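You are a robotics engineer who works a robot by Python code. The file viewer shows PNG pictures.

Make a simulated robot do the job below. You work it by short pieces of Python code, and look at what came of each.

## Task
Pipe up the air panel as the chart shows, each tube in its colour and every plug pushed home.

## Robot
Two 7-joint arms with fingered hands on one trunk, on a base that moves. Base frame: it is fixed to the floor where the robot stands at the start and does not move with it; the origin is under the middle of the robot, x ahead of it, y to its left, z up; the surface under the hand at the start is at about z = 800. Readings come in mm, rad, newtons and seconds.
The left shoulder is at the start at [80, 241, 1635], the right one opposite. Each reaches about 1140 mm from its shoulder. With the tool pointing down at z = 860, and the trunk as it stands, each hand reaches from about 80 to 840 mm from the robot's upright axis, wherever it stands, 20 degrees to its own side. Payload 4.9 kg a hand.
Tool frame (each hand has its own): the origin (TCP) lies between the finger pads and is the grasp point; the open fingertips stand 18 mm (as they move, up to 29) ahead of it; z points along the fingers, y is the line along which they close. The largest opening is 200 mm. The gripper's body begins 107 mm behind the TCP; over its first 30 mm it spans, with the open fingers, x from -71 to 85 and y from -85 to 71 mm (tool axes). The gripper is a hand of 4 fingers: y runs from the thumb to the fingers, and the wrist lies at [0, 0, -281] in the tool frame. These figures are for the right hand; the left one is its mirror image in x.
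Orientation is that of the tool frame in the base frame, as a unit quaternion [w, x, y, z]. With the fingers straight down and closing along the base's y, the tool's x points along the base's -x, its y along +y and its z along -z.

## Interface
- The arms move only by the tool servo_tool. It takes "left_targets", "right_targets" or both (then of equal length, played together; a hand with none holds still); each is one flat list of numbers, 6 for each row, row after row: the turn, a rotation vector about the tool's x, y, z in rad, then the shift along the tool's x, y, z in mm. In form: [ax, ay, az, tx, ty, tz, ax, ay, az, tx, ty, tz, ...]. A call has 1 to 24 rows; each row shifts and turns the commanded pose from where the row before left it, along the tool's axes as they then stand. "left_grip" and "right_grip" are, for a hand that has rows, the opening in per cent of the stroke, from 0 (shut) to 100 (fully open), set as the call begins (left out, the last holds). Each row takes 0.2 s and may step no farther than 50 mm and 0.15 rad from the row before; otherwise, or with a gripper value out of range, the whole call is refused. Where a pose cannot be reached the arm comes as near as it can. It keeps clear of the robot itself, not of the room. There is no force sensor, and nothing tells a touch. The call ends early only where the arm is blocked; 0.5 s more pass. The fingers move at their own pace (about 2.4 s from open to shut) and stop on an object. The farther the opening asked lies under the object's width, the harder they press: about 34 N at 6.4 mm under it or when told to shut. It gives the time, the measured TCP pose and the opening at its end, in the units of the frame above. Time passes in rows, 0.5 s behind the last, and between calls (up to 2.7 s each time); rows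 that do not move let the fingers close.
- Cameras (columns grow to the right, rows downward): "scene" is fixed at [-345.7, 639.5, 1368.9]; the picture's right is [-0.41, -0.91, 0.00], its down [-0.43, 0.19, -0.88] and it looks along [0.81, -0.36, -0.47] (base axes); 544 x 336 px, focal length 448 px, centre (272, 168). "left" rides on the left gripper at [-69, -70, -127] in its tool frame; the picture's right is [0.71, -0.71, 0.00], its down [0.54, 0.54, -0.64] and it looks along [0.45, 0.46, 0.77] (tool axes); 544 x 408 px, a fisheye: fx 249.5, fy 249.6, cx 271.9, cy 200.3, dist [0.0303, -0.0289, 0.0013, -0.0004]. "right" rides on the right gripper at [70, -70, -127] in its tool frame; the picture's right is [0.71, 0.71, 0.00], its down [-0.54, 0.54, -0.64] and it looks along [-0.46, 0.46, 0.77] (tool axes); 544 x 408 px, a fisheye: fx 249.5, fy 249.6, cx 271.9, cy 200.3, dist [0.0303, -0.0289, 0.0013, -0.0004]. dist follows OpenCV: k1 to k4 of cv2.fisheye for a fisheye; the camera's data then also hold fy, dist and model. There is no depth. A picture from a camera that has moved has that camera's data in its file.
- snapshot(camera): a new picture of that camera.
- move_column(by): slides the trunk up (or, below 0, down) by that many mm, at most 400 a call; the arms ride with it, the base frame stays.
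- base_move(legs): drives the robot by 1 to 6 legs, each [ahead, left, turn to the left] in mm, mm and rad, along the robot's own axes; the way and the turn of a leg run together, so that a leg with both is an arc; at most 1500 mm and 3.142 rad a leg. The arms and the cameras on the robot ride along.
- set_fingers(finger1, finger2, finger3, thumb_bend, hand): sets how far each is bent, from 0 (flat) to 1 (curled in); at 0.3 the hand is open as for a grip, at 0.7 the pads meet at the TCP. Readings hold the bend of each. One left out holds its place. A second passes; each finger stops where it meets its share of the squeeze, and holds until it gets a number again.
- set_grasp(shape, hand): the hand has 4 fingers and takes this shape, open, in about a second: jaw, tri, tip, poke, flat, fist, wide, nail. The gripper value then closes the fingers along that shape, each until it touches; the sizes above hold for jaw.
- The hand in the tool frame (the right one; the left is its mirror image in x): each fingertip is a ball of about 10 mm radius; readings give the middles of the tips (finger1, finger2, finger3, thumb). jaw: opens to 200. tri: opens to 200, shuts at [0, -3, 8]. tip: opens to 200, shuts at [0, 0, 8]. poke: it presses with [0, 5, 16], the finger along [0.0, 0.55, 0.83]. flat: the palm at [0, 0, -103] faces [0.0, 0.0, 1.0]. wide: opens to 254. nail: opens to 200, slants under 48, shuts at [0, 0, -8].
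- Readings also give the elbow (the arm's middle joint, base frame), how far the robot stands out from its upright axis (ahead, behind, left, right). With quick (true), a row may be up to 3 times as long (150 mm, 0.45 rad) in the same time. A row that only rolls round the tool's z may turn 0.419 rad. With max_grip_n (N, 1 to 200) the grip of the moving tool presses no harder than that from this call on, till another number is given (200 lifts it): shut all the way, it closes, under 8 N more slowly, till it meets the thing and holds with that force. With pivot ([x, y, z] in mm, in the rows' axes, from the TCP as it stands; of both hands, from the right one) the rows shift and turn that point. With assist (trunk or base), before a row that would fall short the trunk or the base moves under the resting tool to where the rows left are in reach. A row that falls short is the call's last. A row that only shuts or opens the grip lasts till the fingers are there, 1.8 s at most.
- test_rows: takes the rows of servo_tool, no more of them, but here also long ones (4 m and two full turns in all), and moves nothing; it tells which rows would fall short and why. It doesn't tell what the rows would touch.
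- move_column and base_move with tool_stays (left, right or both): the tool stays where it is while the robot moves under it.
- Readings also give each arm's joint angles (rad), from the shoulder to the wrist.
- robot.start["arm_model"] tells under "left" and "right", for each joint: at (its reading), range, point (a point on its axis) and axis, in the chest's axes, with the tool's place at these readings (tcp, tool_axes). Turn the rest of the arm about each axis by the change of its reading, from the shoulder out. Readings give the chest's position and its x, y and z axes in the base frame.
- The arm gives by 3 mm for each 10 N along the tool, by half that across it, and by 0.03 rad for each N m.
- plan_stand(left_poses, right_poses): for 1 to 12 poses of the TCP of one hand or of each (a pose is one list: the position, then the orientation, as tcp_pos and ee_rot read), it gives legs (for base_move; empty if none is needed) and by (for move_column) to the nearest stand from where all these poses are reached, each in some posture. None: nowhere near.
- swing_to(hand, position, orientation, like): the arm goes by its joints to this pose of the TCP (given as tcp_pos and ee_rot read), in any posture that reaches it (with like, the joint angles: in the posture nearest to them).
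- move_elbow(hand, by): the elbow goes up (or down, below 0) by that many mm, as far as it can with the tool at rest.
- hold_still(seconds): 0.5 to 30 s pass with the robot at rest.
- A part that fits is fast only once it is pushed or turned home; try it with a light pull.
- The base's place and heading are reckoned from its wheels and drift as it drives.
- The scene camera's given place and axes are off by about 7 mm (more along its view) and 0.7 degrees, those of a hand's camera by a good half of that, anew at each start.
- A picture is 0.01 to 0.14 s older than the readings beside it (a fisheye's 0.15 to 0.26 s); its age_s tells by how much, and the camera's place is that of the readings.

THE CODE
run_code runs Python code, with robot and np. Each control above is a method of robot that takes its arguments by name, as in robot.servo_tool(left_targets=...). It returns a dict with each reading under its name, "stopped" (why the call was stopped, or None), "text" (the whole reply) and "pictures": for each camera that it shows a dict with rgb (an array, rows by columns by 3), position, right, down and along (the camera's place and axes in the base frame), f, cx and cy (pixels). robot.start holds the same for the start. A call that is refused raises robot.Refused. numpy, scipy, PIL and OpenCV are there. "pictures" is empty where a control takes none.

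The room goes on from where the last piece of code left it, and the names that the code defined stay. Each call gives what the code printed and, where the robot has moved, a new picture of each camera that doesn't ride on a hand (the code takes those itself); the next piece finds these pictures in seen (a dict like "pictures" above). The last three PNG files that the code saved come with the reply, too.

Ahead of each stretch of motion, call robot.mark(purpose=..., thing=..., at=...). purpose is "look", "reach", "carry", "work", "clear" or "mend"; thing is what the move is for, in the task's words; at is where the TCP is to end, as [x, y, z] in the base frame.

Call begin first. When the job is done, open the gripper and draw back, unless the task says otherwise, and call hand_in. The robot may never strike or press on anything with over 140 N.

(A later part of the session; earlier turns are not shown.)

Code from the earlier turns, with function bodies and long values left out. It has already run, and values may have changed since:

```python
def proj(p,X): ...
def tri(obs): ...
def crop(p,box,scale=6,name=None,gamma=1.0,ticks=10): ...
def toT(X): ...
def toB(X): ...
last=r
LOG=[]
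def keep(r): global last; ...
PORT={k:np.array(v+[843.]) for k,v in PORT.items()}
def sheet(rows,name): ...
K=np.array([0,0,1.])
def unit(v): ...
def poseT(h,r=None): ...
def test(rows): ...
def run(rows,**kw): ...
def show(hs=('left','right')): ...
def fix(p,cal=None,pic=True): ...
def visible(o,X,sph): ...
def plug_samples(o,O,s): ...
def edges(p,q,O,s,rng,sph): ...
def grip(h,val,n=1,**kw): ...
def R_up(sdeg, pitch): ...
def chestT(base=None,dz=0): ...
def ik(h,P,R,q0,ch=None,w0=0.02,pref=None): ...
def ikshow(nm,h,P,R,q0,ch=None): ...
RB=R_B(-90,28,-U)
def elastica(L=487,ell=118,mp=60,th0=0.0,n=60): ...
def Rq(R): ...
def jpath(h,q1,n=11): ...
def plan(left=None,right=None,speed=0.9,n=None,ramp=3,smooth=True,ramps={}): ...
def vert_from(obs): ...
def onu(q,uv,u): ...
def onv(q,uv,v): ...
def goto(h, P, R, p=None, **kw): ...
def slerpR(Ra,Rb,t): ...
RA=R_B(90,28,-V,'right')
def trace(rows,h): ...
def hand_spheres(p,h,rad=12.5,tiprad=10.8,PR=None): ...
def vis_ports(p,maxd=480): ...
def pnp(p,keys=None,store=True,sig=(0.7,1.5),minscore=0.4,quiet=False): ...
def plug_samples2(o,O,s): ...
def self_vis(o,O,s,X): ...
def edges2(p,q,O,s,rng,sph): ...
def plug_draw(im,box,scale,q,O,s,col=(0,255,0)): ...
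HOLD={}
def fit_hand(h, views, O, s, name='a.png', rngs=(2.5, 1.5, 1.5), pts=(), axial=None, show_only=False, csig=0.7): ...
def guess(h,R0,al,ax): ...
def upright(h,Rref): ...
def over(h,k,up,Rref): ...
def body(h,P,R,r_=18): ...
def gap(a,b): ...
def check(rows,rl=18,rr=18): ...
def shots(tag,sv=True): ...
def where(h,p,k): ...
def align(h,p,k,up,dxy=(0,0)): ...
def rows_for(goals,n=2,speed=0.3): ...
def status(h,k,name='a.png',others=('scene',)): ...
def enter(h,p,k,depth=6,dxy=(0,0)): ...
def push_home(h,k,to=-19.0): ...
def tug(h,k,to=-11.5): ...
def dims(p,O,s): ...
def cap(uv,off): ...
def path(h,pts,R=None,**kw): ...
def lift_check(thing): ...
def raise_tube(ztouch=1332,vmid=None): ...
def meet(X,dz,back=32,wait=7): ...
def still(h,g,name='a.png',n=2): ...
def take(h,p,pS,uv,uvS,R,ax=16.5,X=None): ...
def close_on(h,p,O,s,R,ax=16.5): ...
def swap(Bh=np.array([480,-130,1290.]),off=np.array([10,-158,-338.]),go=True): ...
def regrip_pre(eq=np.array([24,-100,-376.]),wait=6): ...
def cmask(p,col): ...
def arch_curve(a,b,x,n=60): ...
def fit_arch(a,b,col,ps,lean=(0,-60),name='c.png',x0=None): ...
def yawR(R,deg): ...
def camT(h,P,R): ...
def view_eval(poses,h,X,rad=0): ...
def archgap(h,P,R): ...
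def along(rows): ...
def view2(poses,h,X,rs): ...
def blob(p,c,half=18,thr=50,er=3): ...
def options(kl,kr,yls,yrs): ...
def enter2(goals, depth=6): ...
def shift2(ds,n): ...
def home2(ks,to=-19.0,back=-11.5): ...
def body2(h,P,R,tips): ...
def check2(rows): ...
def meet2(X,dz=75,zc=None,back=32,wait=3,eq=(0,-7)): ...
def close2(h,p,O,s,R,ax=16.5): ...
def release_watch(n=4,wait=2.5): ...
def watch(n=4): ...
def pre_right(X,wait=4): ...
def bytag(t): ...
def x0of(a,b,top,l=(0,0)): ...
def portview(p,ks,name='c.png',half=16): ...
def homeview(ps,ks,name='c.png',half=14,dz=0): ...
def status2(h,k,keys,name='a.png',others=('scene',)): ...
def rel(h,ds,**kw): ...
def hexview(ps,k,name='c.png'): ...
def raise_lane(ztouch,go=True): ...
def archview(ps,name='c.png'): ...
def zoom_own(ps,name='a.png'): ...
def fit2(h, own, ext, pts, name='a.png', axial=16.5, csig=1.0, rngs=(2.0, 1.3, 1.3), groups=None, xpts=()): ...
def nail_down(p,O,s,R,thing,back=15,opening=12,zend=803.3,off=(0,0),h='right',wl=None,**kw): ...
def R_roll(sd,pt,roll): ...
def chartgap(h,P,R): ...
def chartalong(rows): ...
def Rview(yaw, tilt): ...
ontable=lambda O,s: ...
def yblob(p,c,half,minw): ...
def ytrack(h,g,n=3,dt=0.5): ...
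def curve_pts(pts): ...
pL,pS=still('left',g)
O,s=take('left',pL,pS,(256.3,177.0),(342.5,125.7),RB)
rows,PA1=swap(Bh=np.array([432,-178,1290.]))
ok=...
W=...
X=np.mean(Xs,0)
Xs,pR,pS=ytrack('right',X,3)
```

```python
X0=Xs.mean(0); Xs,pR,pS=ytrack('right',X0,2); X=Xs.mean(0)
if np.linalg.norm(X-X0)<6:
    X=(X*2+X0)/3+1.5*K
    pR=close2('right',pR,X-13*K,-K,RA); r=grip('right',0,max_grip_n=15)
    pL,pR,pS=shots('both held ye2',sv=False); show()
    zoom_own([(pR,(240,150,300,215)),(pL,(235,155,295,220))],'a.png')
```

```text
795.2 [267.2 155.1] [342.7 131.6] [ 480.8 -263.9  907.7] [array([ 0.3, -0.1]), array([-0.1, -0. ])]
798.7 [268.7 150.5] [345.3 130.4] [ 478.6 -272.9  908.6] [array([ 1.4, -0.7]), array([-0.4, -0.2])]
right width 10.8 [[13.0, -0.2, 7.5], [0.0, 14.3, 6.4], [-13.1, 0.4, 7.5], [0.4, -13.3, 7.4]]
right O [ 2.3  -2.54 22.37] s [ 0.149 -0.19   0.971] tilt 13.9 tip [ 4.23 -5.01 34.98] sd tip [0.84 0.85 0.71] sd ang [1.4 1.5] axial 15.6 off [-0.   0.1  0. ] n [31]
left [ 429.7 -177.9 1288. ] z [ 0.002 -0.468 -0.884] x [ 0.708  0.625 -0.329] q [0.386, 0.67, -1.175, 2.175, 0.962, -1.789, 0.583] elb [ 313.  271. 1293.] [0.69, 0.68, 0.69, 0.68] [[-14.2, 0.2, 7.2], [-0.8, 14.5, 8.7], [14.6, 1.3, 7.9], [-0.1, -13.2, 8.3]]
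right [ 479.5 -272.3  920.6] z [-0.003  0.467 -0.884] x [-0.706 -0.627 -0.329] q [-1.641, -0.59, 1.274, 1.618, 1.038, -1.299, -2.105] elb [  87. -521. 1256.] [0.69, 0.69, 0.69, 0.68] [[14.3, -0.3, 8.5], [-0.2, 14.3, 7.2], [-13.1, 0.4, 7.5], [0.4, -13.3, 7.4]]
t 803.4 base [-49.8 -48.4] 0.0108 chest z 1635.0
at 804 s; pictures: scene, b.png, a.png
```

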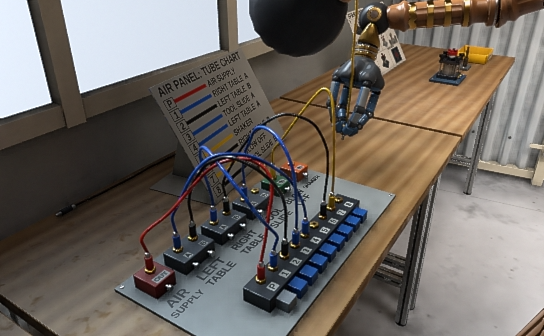

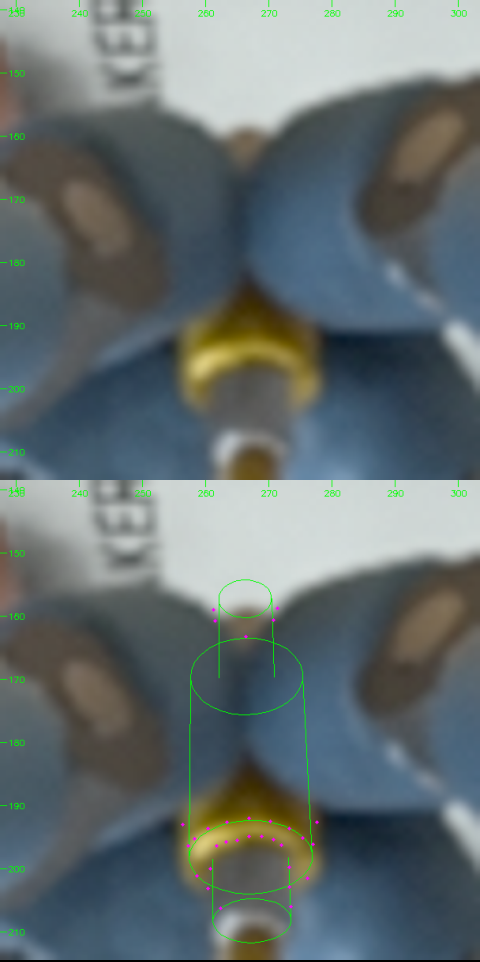

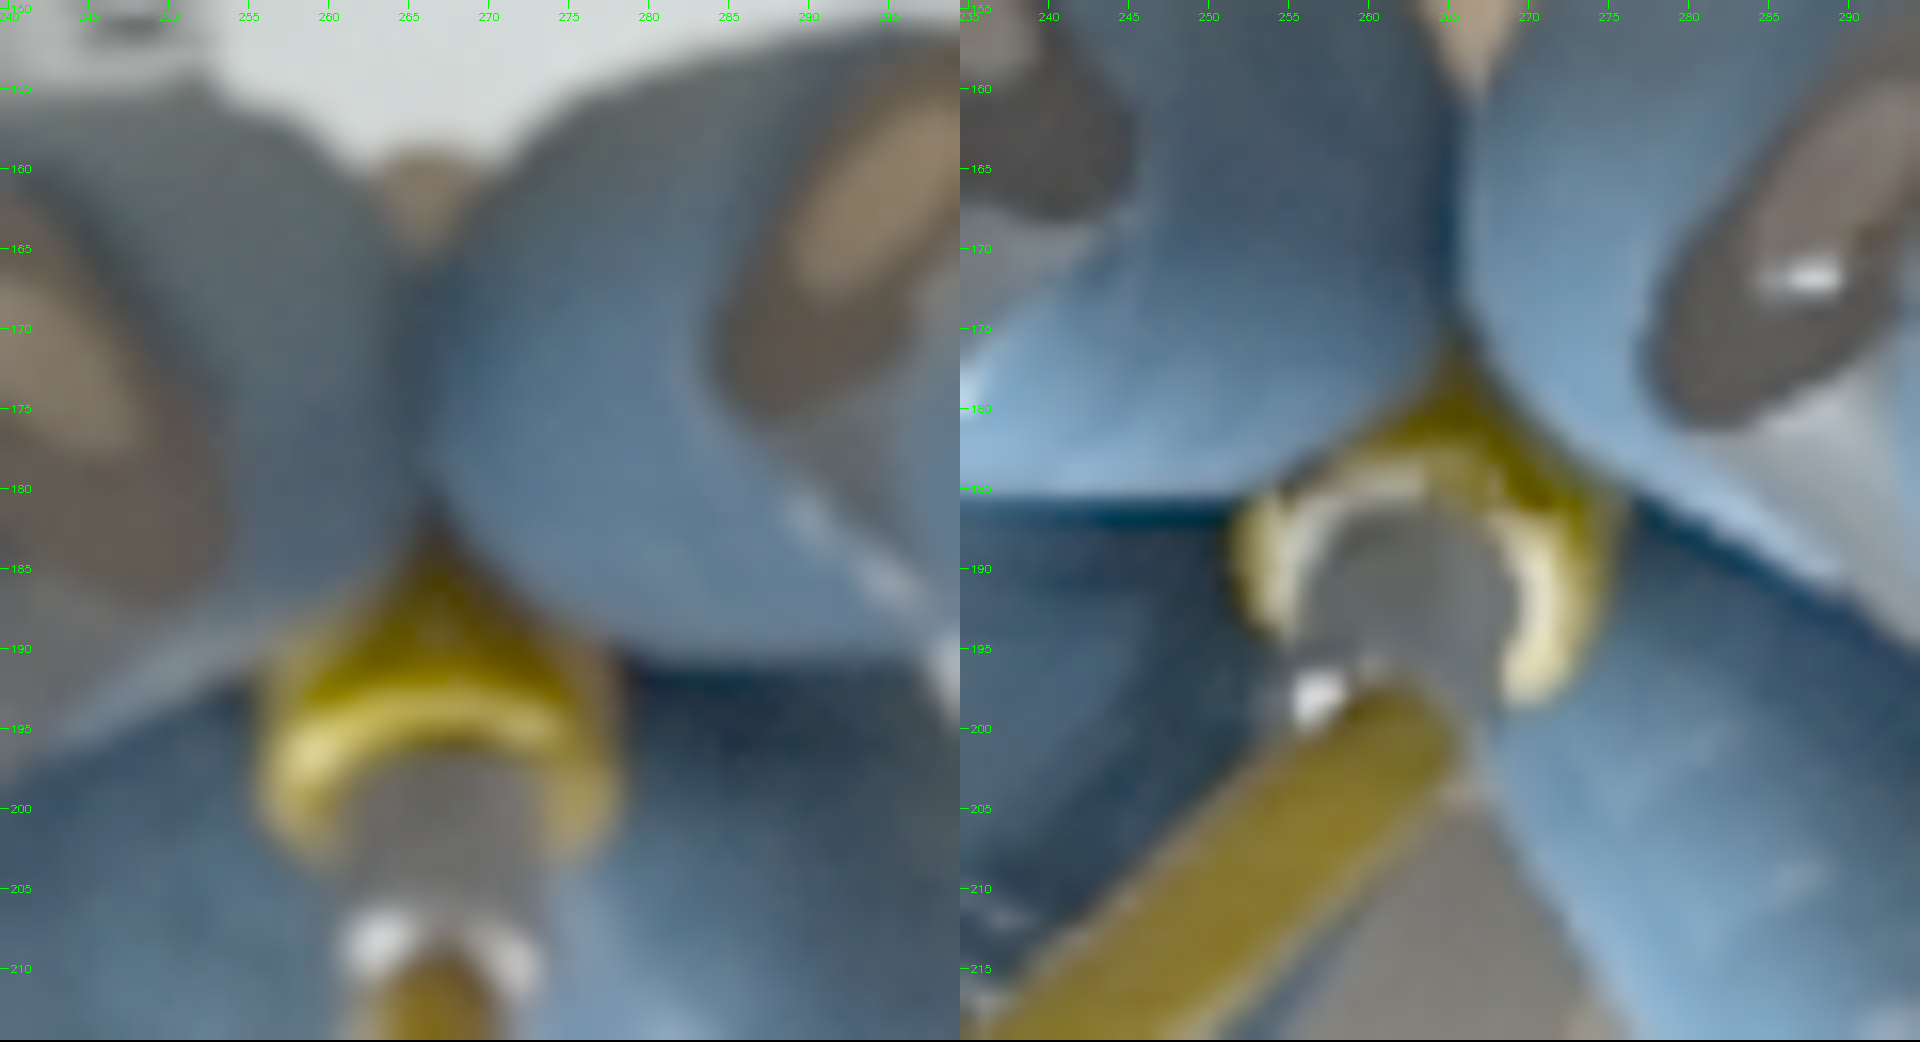

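```python
fit2('right',pR,[(pS,pR)],[(-26,(267.0,199.0),.35),(-34,(266.8,209.8),.35),(13,(266.3,162.0),.6)],groups=[(1,4)],name='b.png',axial=15)
HOLD['left']=(np.array([2.0,-1.7,23.8]),unit([0.1,-0.1,0.98]))
fit2('left',pL,[],[(-26,(262.6,191.3),.4),(-34,(260.7,199.5),.4)],name='a.png')
PRo,RRo=over('right','5',20,yawR(RA,-90)); PLo,RLo=over('left','SH',22,yawR(RB,-125)); print(PRo.round(),RRo[:,2].round(2),PLo.round(),RLo[:,2].round(2))
R0l=poseT('left')[1]; R0r=poseT('right')[1]
wr=[(np.array([385,-215,955.]),slerpR(R0r,RRo,0.45)),(np.array([305,-110,1000.]),slerpR(R0r,RRo,0.9)),(np.array([300,10,1035.]),RRo),(np.array([345,62,1040.]),RRo),(np.array([382,62,985.]),RRo),(PRo+[0,2,30],RRo),(PRo,RRo)]
wl=[(np.array([440,-130,1280.]),slerpR(R0l,RLo,0.3)),(np.array([470,-60,1270.]),slerpR(R0l,RLo,0.65)),(np.array([505,-40,1235.]),slerpR(R0l,RLo,0.9)),(np.array([520,-40,1165.]),RLo)]
rows=plan(left=wl,right=wr,speed=0.85,ramp=3); check(rows); along(rows); test(rows)
for a,b in list(zip(trace(rows,'left'),trace(rows,'right')))[::2]: print(a[0].round(),b[0].round(),{k[0]:v for k,v in archgap('right',*b).items() if k[0] in '467'})
```

```text
right O [ 1.03 -0.91 21.34] s [ 0.101 -0.122  0.987] tilt 9.1 tip [ 2.34 -2.5  34.17] sd tip uvz [0.47 0.9  0.59] max 0.9 axial 13.7 off [ 1.  -0.3 -0.1] n [17] res [[-0.1, 0.7], [0.1, -0.7], [0.6, -0.7]]
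left O [ 1.17 -0.58 24.33] s [ 0.088 -0.102  0.991] tilt 7.8 tip [ 2.32 -1.91 37.21] sd tip uvz [1.9  1.54 1.15] max 1.91 axial 16.4 off [ 0.5 -0.4 -0.1] n [] res [[0.1, 0.0], [-0.1, -0.0]]
[386.  56. 900.] [ 0.16  0.01 -0.99] [ 568. -148.  905.] [-0.12  0.07 -0.99]
dist [380, 369, 354, 341, 332, 327, 318, 299, 292, 284, 307, 312] gap [173, 156, 136, 122, 121, 127, 125, 124, 122, 97, 103, 103]
left arch gap [204, 198, 189, 181, 174, 170, 169, 168, 163, 149, 111, 90]
right arch gap [176, 168, 148, 127, 112, 97, 78, 68, 52, -4, -20, -27]
23 rows; every row is in reach
left fingertips at the last pose, as now bent (base frame): [[449.0, 257.0, 1161.0], [447.0, 237.0, 1159.0], [467.0, 235.0, 1158.0], [468.0, 255.0, 1157.0]]
right fingertips at the last pose, as now bent (base frame): [[284.0, 258.0, 890.0], [301.0, 268.0, 893.0], [311.0, 251.0, 894.0], [295.0, 241.0, 890.0]]
[ 430. -176. 1288.] [ 475. -271.  922.] {'4': 343, '7': 176, '6': 262}
[ 431. -166. 1286.] [ 451. -260.  929.] {'4': 326, '7': 168, '6': 243}
[ 435. -150. 1283.] [ 418. -241.  941.] {'4': 302, '7': 148, '6': 216}
[ 439. -133. 1280.] [ 388. -217.  954.] {'4': 278, '7': 127, '6': 189}
[ 445. -114. 1278.] [ 355. -190.  967.] {'4': 255, '7': 112, '6': 164}
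[ 453.  -91. 1276.] [ 323. -156.  982.] {'4': 231, '7': 97, '6': 139}
[ 462.  -71. 1273.] [ 305. -112.  999.] {'4': 201, '7': 78, '6': 110}
[ 473.  -57. 1268.] [ 301.  -35. 1025.] {'4': 149, '7': 68, '6': 68}
[ 487.  -46. 1259.] [ 315.   41. 1038.] {'4': 98, '7': 74, '6': 52}
[ 501.  -40. 1241.] [ 374.   62. 1008.] {'4': 39, '7': 58, '6': -4}
[ 515.  -40. 1194.] [386.  58. 932.] {'4': 15, '7': 35, '6': -20}
[ 520.  -40. 1165.] [386.  56. 900.] {'4': 13, '7': 23, '6': -27}
at 806 s; pictures: scene, b.png, a.png
```

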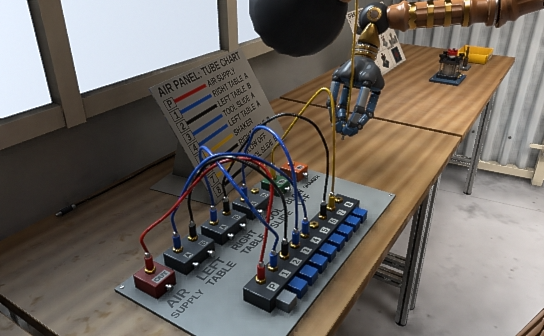

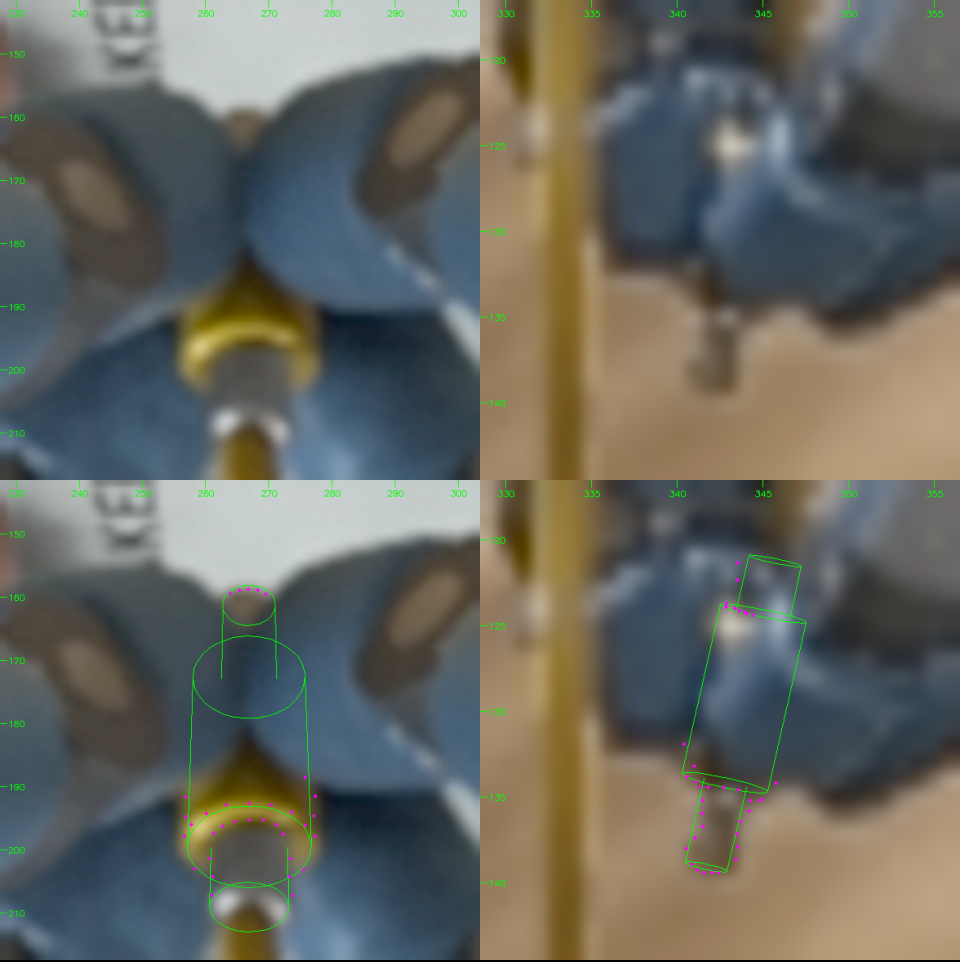

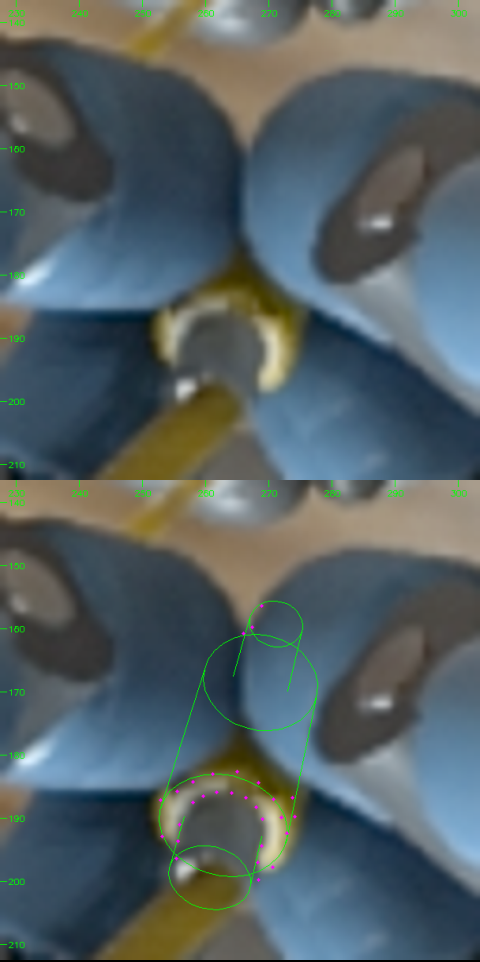

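```python
wr=[(np.array([385,-215,955.]),slerpR(R0r,RRo,0.45)),(np.array([305,-110,1000.]),slerpR(R0r,RRo,0.9)),(np.array([300,10,1035.]),RRo),(np.array([350,64,1035.]),RRo)]
wl=[(np.array([440,-130,1285.]),slerpR(R0l,RLo,0.3)),(np.array([470,-70,1285.]),slerpR(R0l,RLo,0.65)),(np.array([505,-45,1275.]),slerpR(R0l,RLo,0.95))]
rows=plan(left=wl,right=wr,speed=0.85,ramp=3); check(rows); test(rows)
robot.mark(purpose="carry",thing="yellow tube from port 5 to SHAKER",at=toB(PRo).round().tolist())
r=run(rows); print(r.get('stopped')); show()
pL,pR,pS=shots('above 5')
```

```text
dist [380, 371, 358, 348, 342, 340, 335, 318, 318, 307] gap [173, 159, 142, 131, 128, 133, 134, 132, 150, 133]
20 rows; every row is in reach
left fingertips at the last pose, as now bent (base frame): [[437.0, 243.0, 1271.0], [437.0, 223.0, 1269.0], [458.0, 223.0, 1267.0], [457.0, 243.0, 1267.0]]
right fingertips at the last pose, as now bent (base frame): [[249.0, 245.0, 1025.0], [266.0, 256.0, 1028.0], [276.0, 239.0, 1029.0], [260.0, 228.0, 1025.0]]
None
left [ 505.4  -44.4 1275.9] z [-0.139  0.045 -0.989] x [ 0.274 -0.958 -0.083] q [0.433, 1.319, -1.545, 1.871, 1.466, -1.733, -1.424] elb [ 435.  343. 1529.] [0.69, 0.68, 0.69, 0.68] [[-15.2, 0.2, 7.2], [0.4, 13.9, 8.9], [14.6, 0.2, 8.2], [-0.1, -13.2, 8.3]]
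right [ 348.    63.1 1033.8] z [ 0.161  0.016 -0.987] x [-0.695  0.711 -0.102] q [-0.995, -0.002, 0.096, 1.976, -0.126, -1.855, 0.082] elb [  54. -252. 1188.] [0.69, 0.69, 0.69, 0.68] [[14.3, -0.3, 8.5], [-0.2, 14.3, 7.2], [-14.3, -0.4, 7.0], [0.4, -13.3, 7.4]]
t 814.3 base [-49.8 -48.4] 0.0108 chest z 1635.9
at 814 s; pictures: scene, left.png, right.png, scene.png
```

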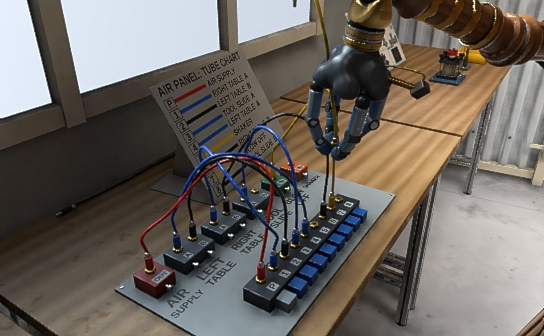

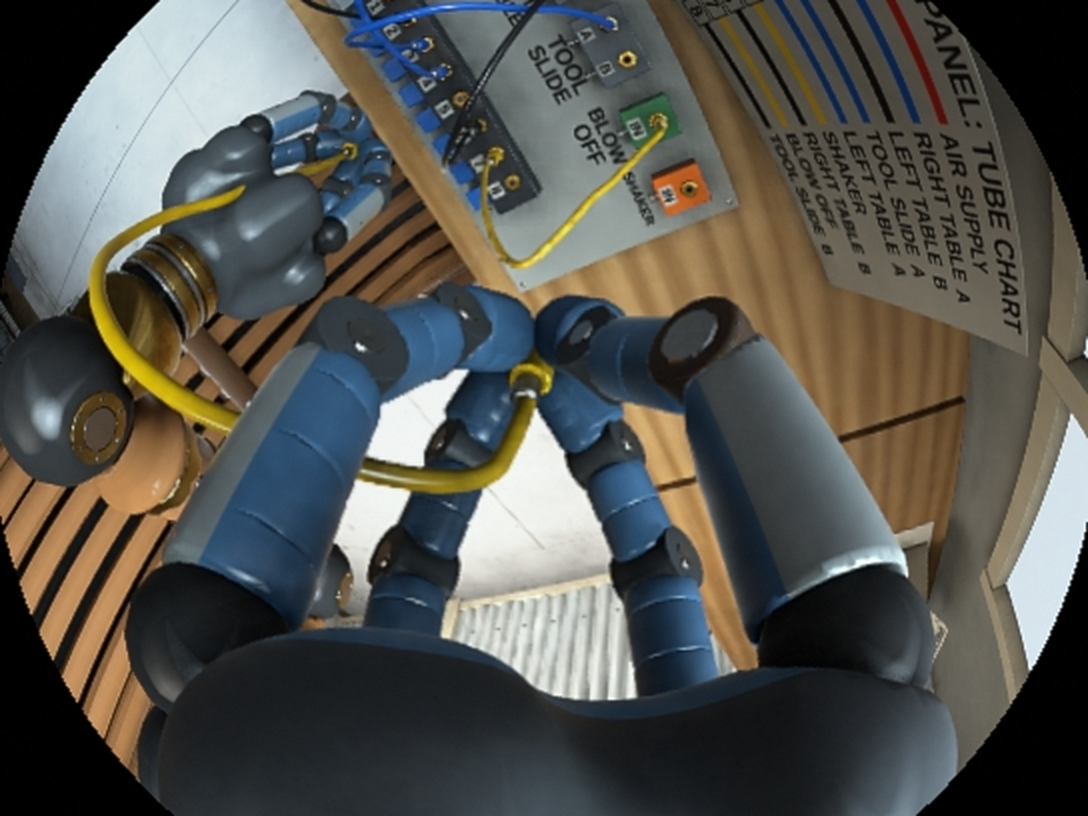

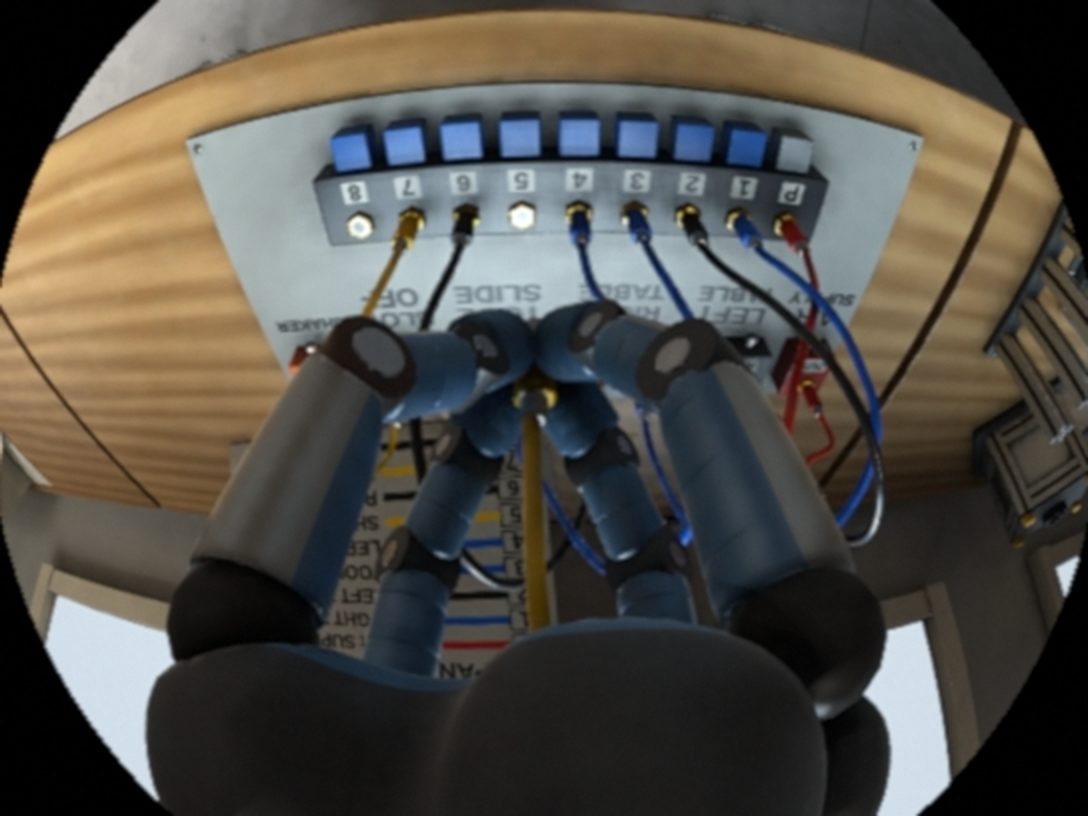

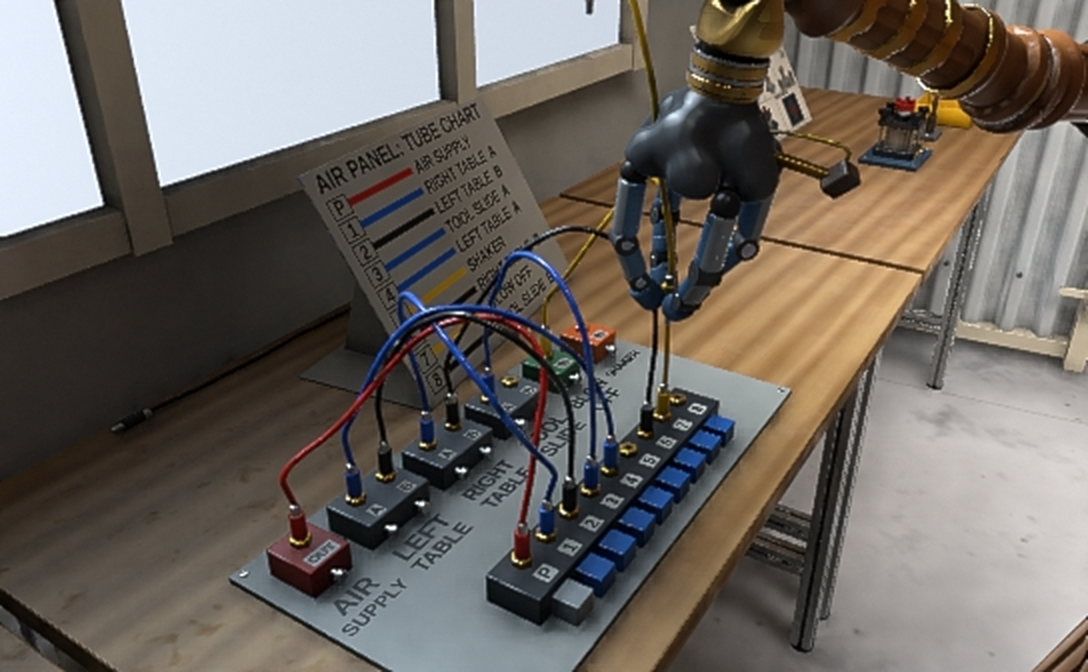

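```python
wr=[(np.array([380,66,990.]),RRo),(PRo+[0,3,35],RRo),(PRo,RRo)]
wl=[(np.array([520,-40,1160.]),RLo)]
rows=plan(left=wl,right=wr,speed=0.4,ramp=2); check(rows); test(rows)
r=run(rows); print(r.get('stopped')); keep(robot.hold_still(seconds=0.5)); show()
pL,pR,pS=shots('over 5')
```

```text
dist [305, 296, 297, 300, 306] gap [129, 114, 107, 103, 102]
10 rows; every row is in reach
left fingertips at the last pose, as now bent (base frame): [[448.0, 256.0, 1155.0], [448.0, 236.0, 1153.0], [467.0, 235.0, 1151.0], [468.0, 254.0, 1151.0]]
right fingertips at the last pose, as now bent (base frame): [[285.0, 259.0, 891.0], [302.0, 270.0, 894.0], [312.0, 253.0, 895.0], [296.0, 243.0, 892.0]]
None
left [ 520.   -39.2 1159.9] z [-0.118  0.065 -0.991] x [ 0.164 -0.983 -0.084] q [0.428, 1.229, -1.703, 1.763, 1.306, -1.602, -1.613] elb [ 423.  335. 1481.] [0.69, 0.68, 0.69, 0.68] [[-15.2, 0.2, 7.2], [-1.3, 13.9, 9.1], [14.0, 0.7, 8.1], [-0.1, -13.2, 8.3]]
right [387.2  55.2 900. ] z [ 0.159  0.01  -0.987] x [-0.695  0.711 -0.105] q [-0.935, 0.002, 0.113, 1.649, -0.112, -1.527, 0.045] elb [  55. -256. 1187.] [0.69, 0.69, 0.69, 0.68] [[14.3, -0.3, 8.5], [-0.2, 14.3, 7.2], [-14.3, -0.4, 7.0], [-0.6, -14.3, 8.0]]
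t 817.3 base [-49.8 -48.4] 0.0108 chest z 1634.4
at 817 s; pictures: scene, left.png, right.png, scene.png
```

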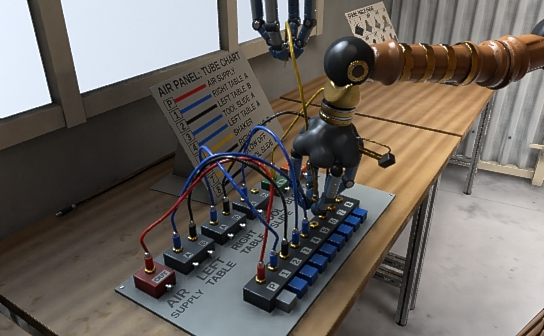

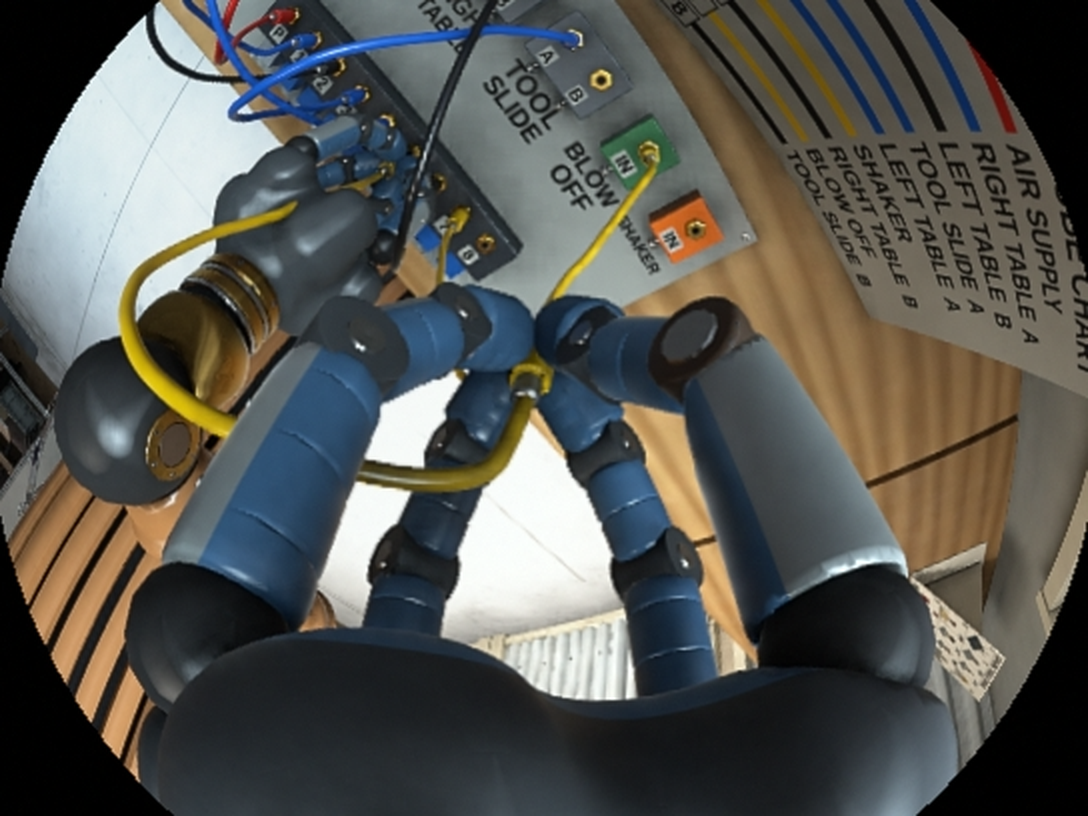

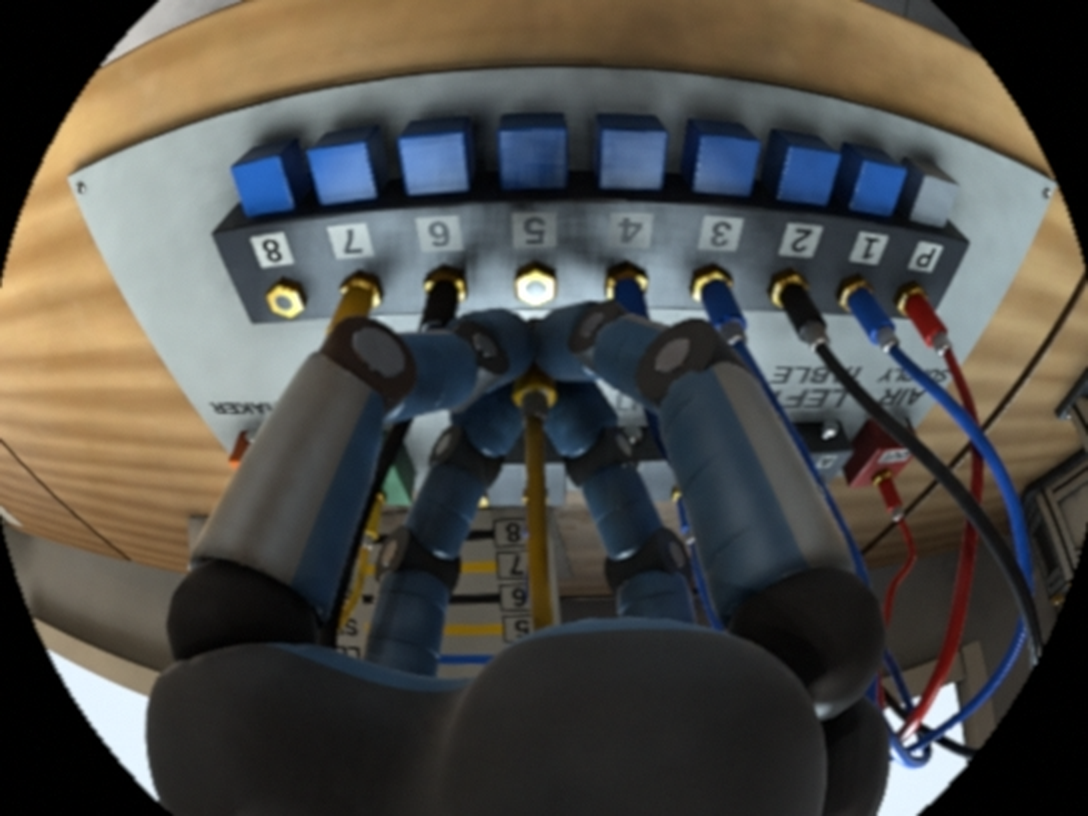

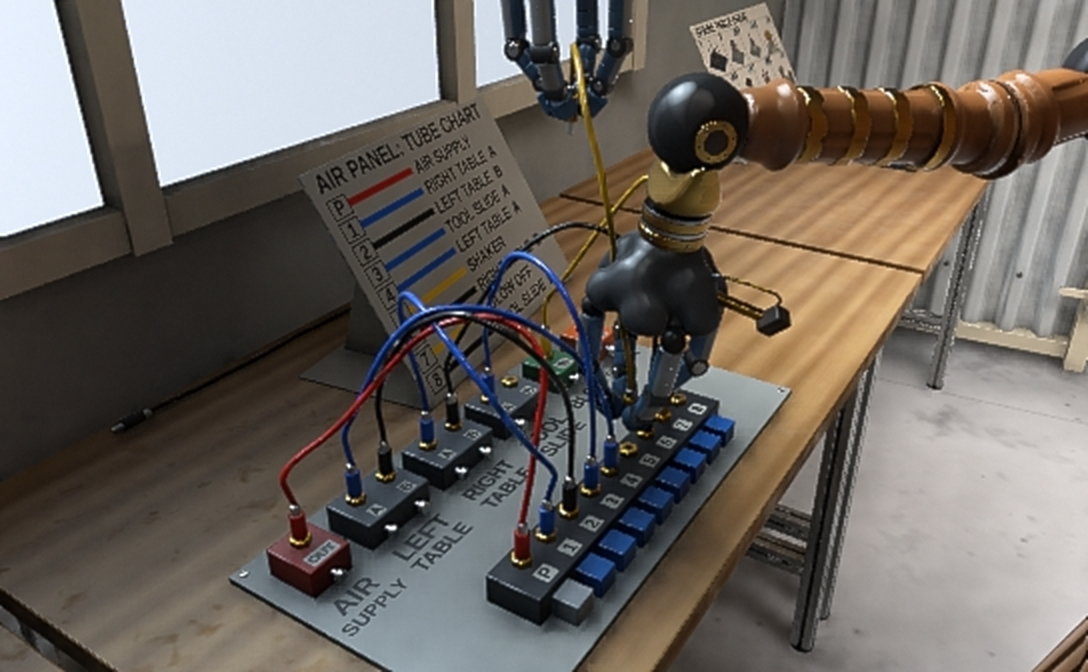

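```python
pnp(pR,keys=['8','5'],minscore=0.0); pnp(pL,keys=['8','TB','SH'],minscore=0.02)
portview(pR,['8','5'],'c.png')
zoom_own([(pR,(240,150,300,215)),(pL,(235,155,295,220))],'a.png')
c1=proj(fix(pS),toB(PORT['5']+K*25)).astype(int); c2=proj(fix(pS),toB(poseT('left')[0]-K*20)).astype(int)
sheet([[crop(p_,(c[0]-18,c[1]-18,c[0]+18,c[1]+18),22,None,0.55,ticks=2) for p_,c in ((pS,c1),(pS,c2))]],'b.png')
```

```text
pnp 618 right [ 0.28 -0.03  0.21] [ 0.5  0.3 -0.8] {'8': 0.26, '5': 0.3}
pnp 617 left [ 0.63  0.44 -0.05] [ 0.9 -0.3  0.6] {'8': 0.17, 'TB': 0.23, 'SH': 0.05}
8 [141.26 150.56]
5 [267.15 143.63]
at 817 s; pictures: c.png, a.png, b.png
```

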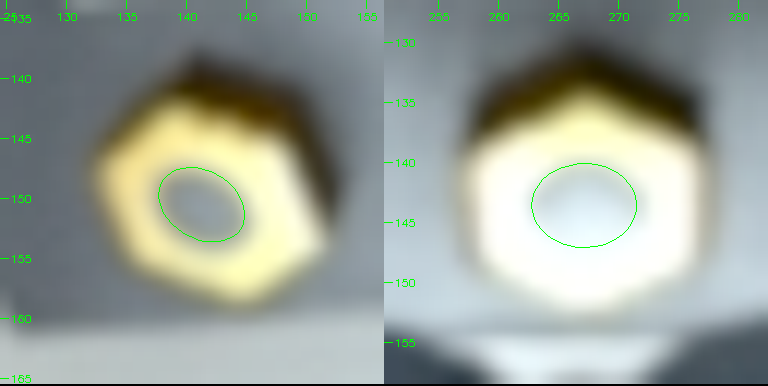

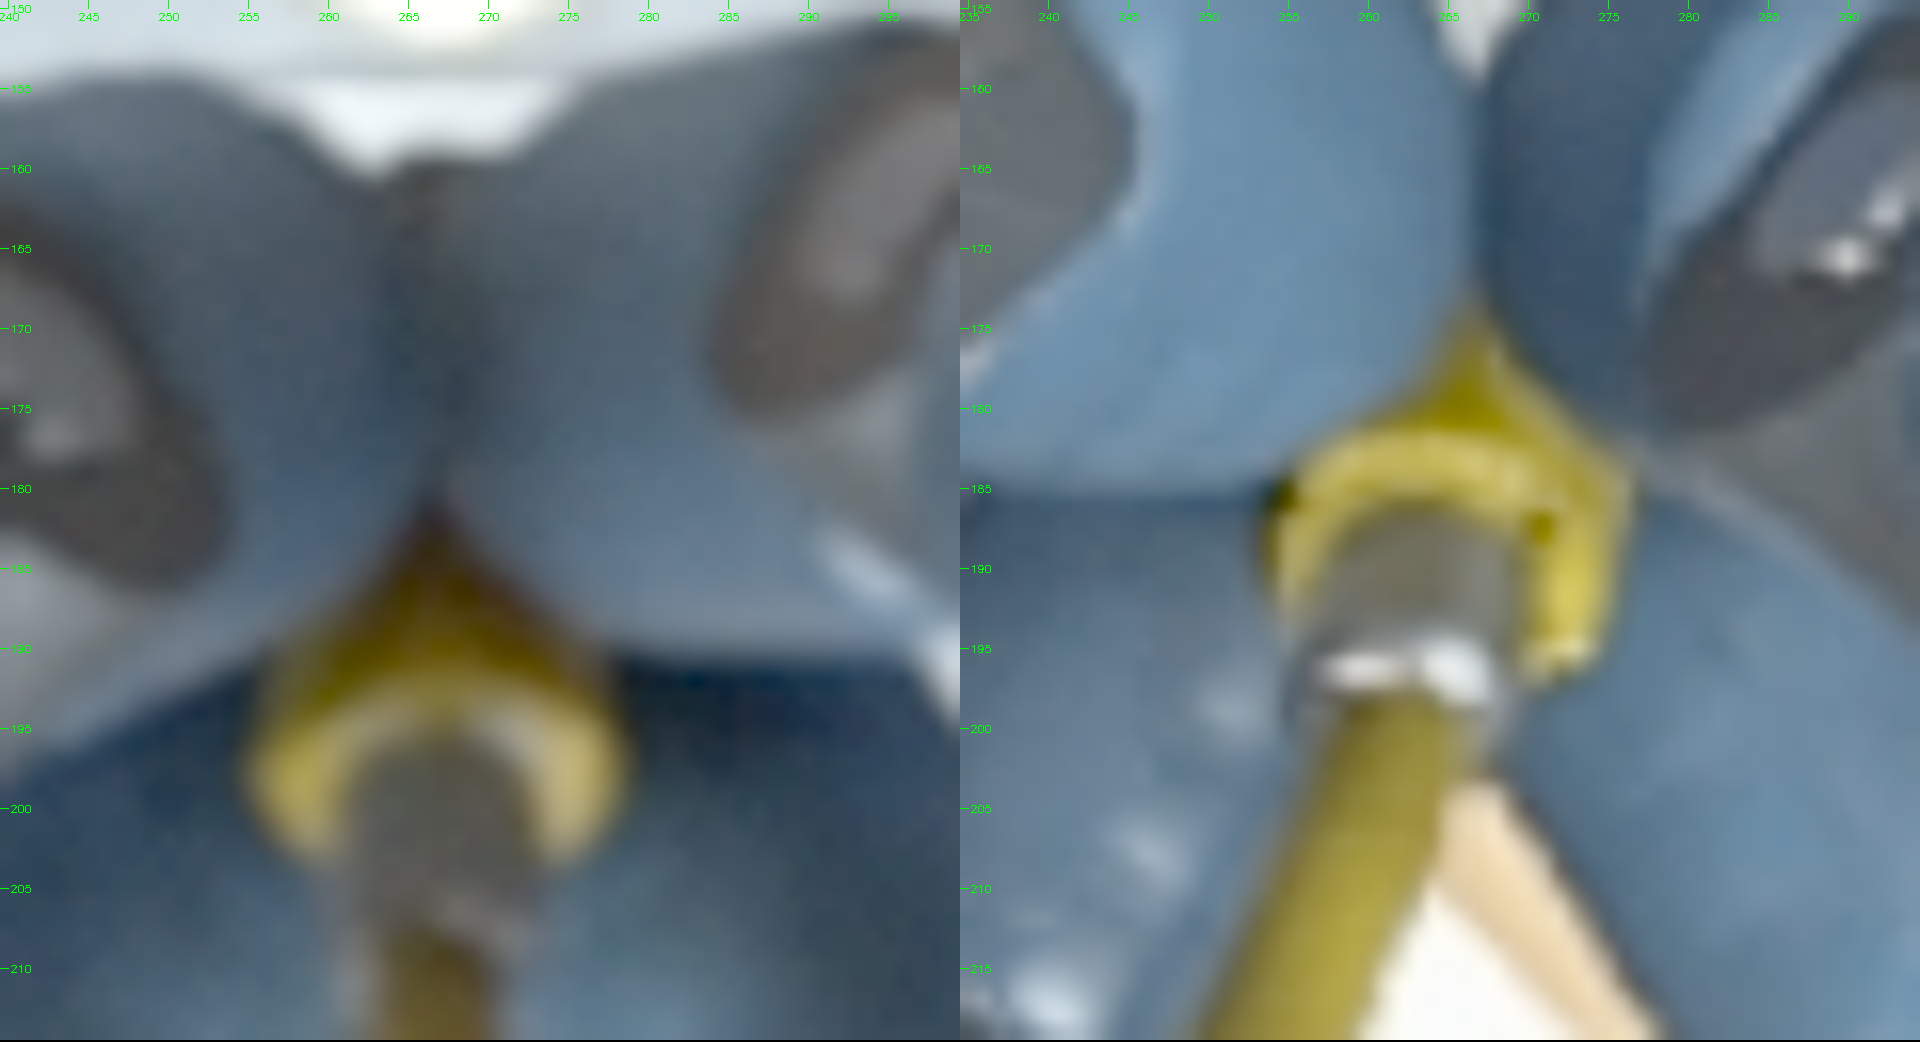

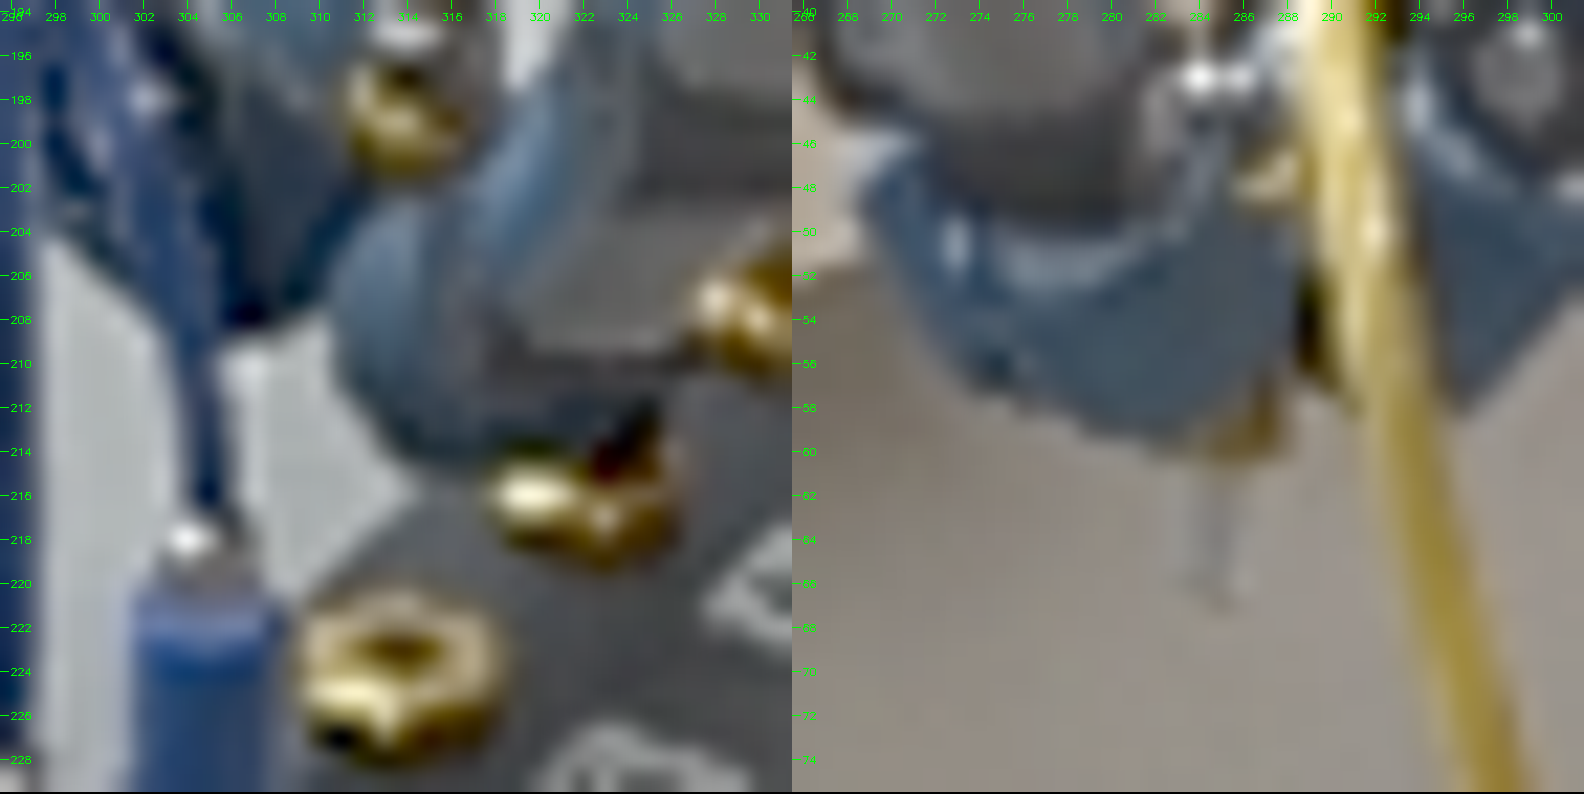

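```python
pS0=[p for p in LOG if p['cam']=='scene' and p['tag']=='both held ye2'][-1]; pR0=[p for p in LOG if p['cam']=='right' and p['tag']=='both held ye2'][-1]
fit2('right',pR,[(pS0,pR0),(pS,pR),(pL,pR)],[(-26,(266.7,198.9),.35),(-34,(266.7,209.4),.45),(13,(266.4,162.2),.5)],groups=[(1,4),(),()],name='a.png',axial=14,xpts=[(1,-26,(314.3,198.0),0.6)])
where('right',pR,'5'); print(last['right_fingertips'])
```

```text
right O [ 0.84 -0.88 21.31] s [ 0.085 -0.106  0.991] tilt 7.8 tip [ 1.95 -2.25 34.19] sd tip uvz [0.67 0.38 0.54] max 0.67 axial 13.7 off [ 0.3 -0.6 -0.1] n [17, 0, 0] res [[0.0, 0.4], [0.0, -0.8], [0.3, -0.4]]
right 5 tip-port [ 2.06 -0.35 20.84] lean deg (u,v) [ 1.4 -0.1]
[[14.3, -0.3, 8.5], [-0.2, 14.3, 7.2], [-14.3, -0.4, 7.0], [-0.6, -14.3, 8.0]]
at 817 s; pictures: a.png
```

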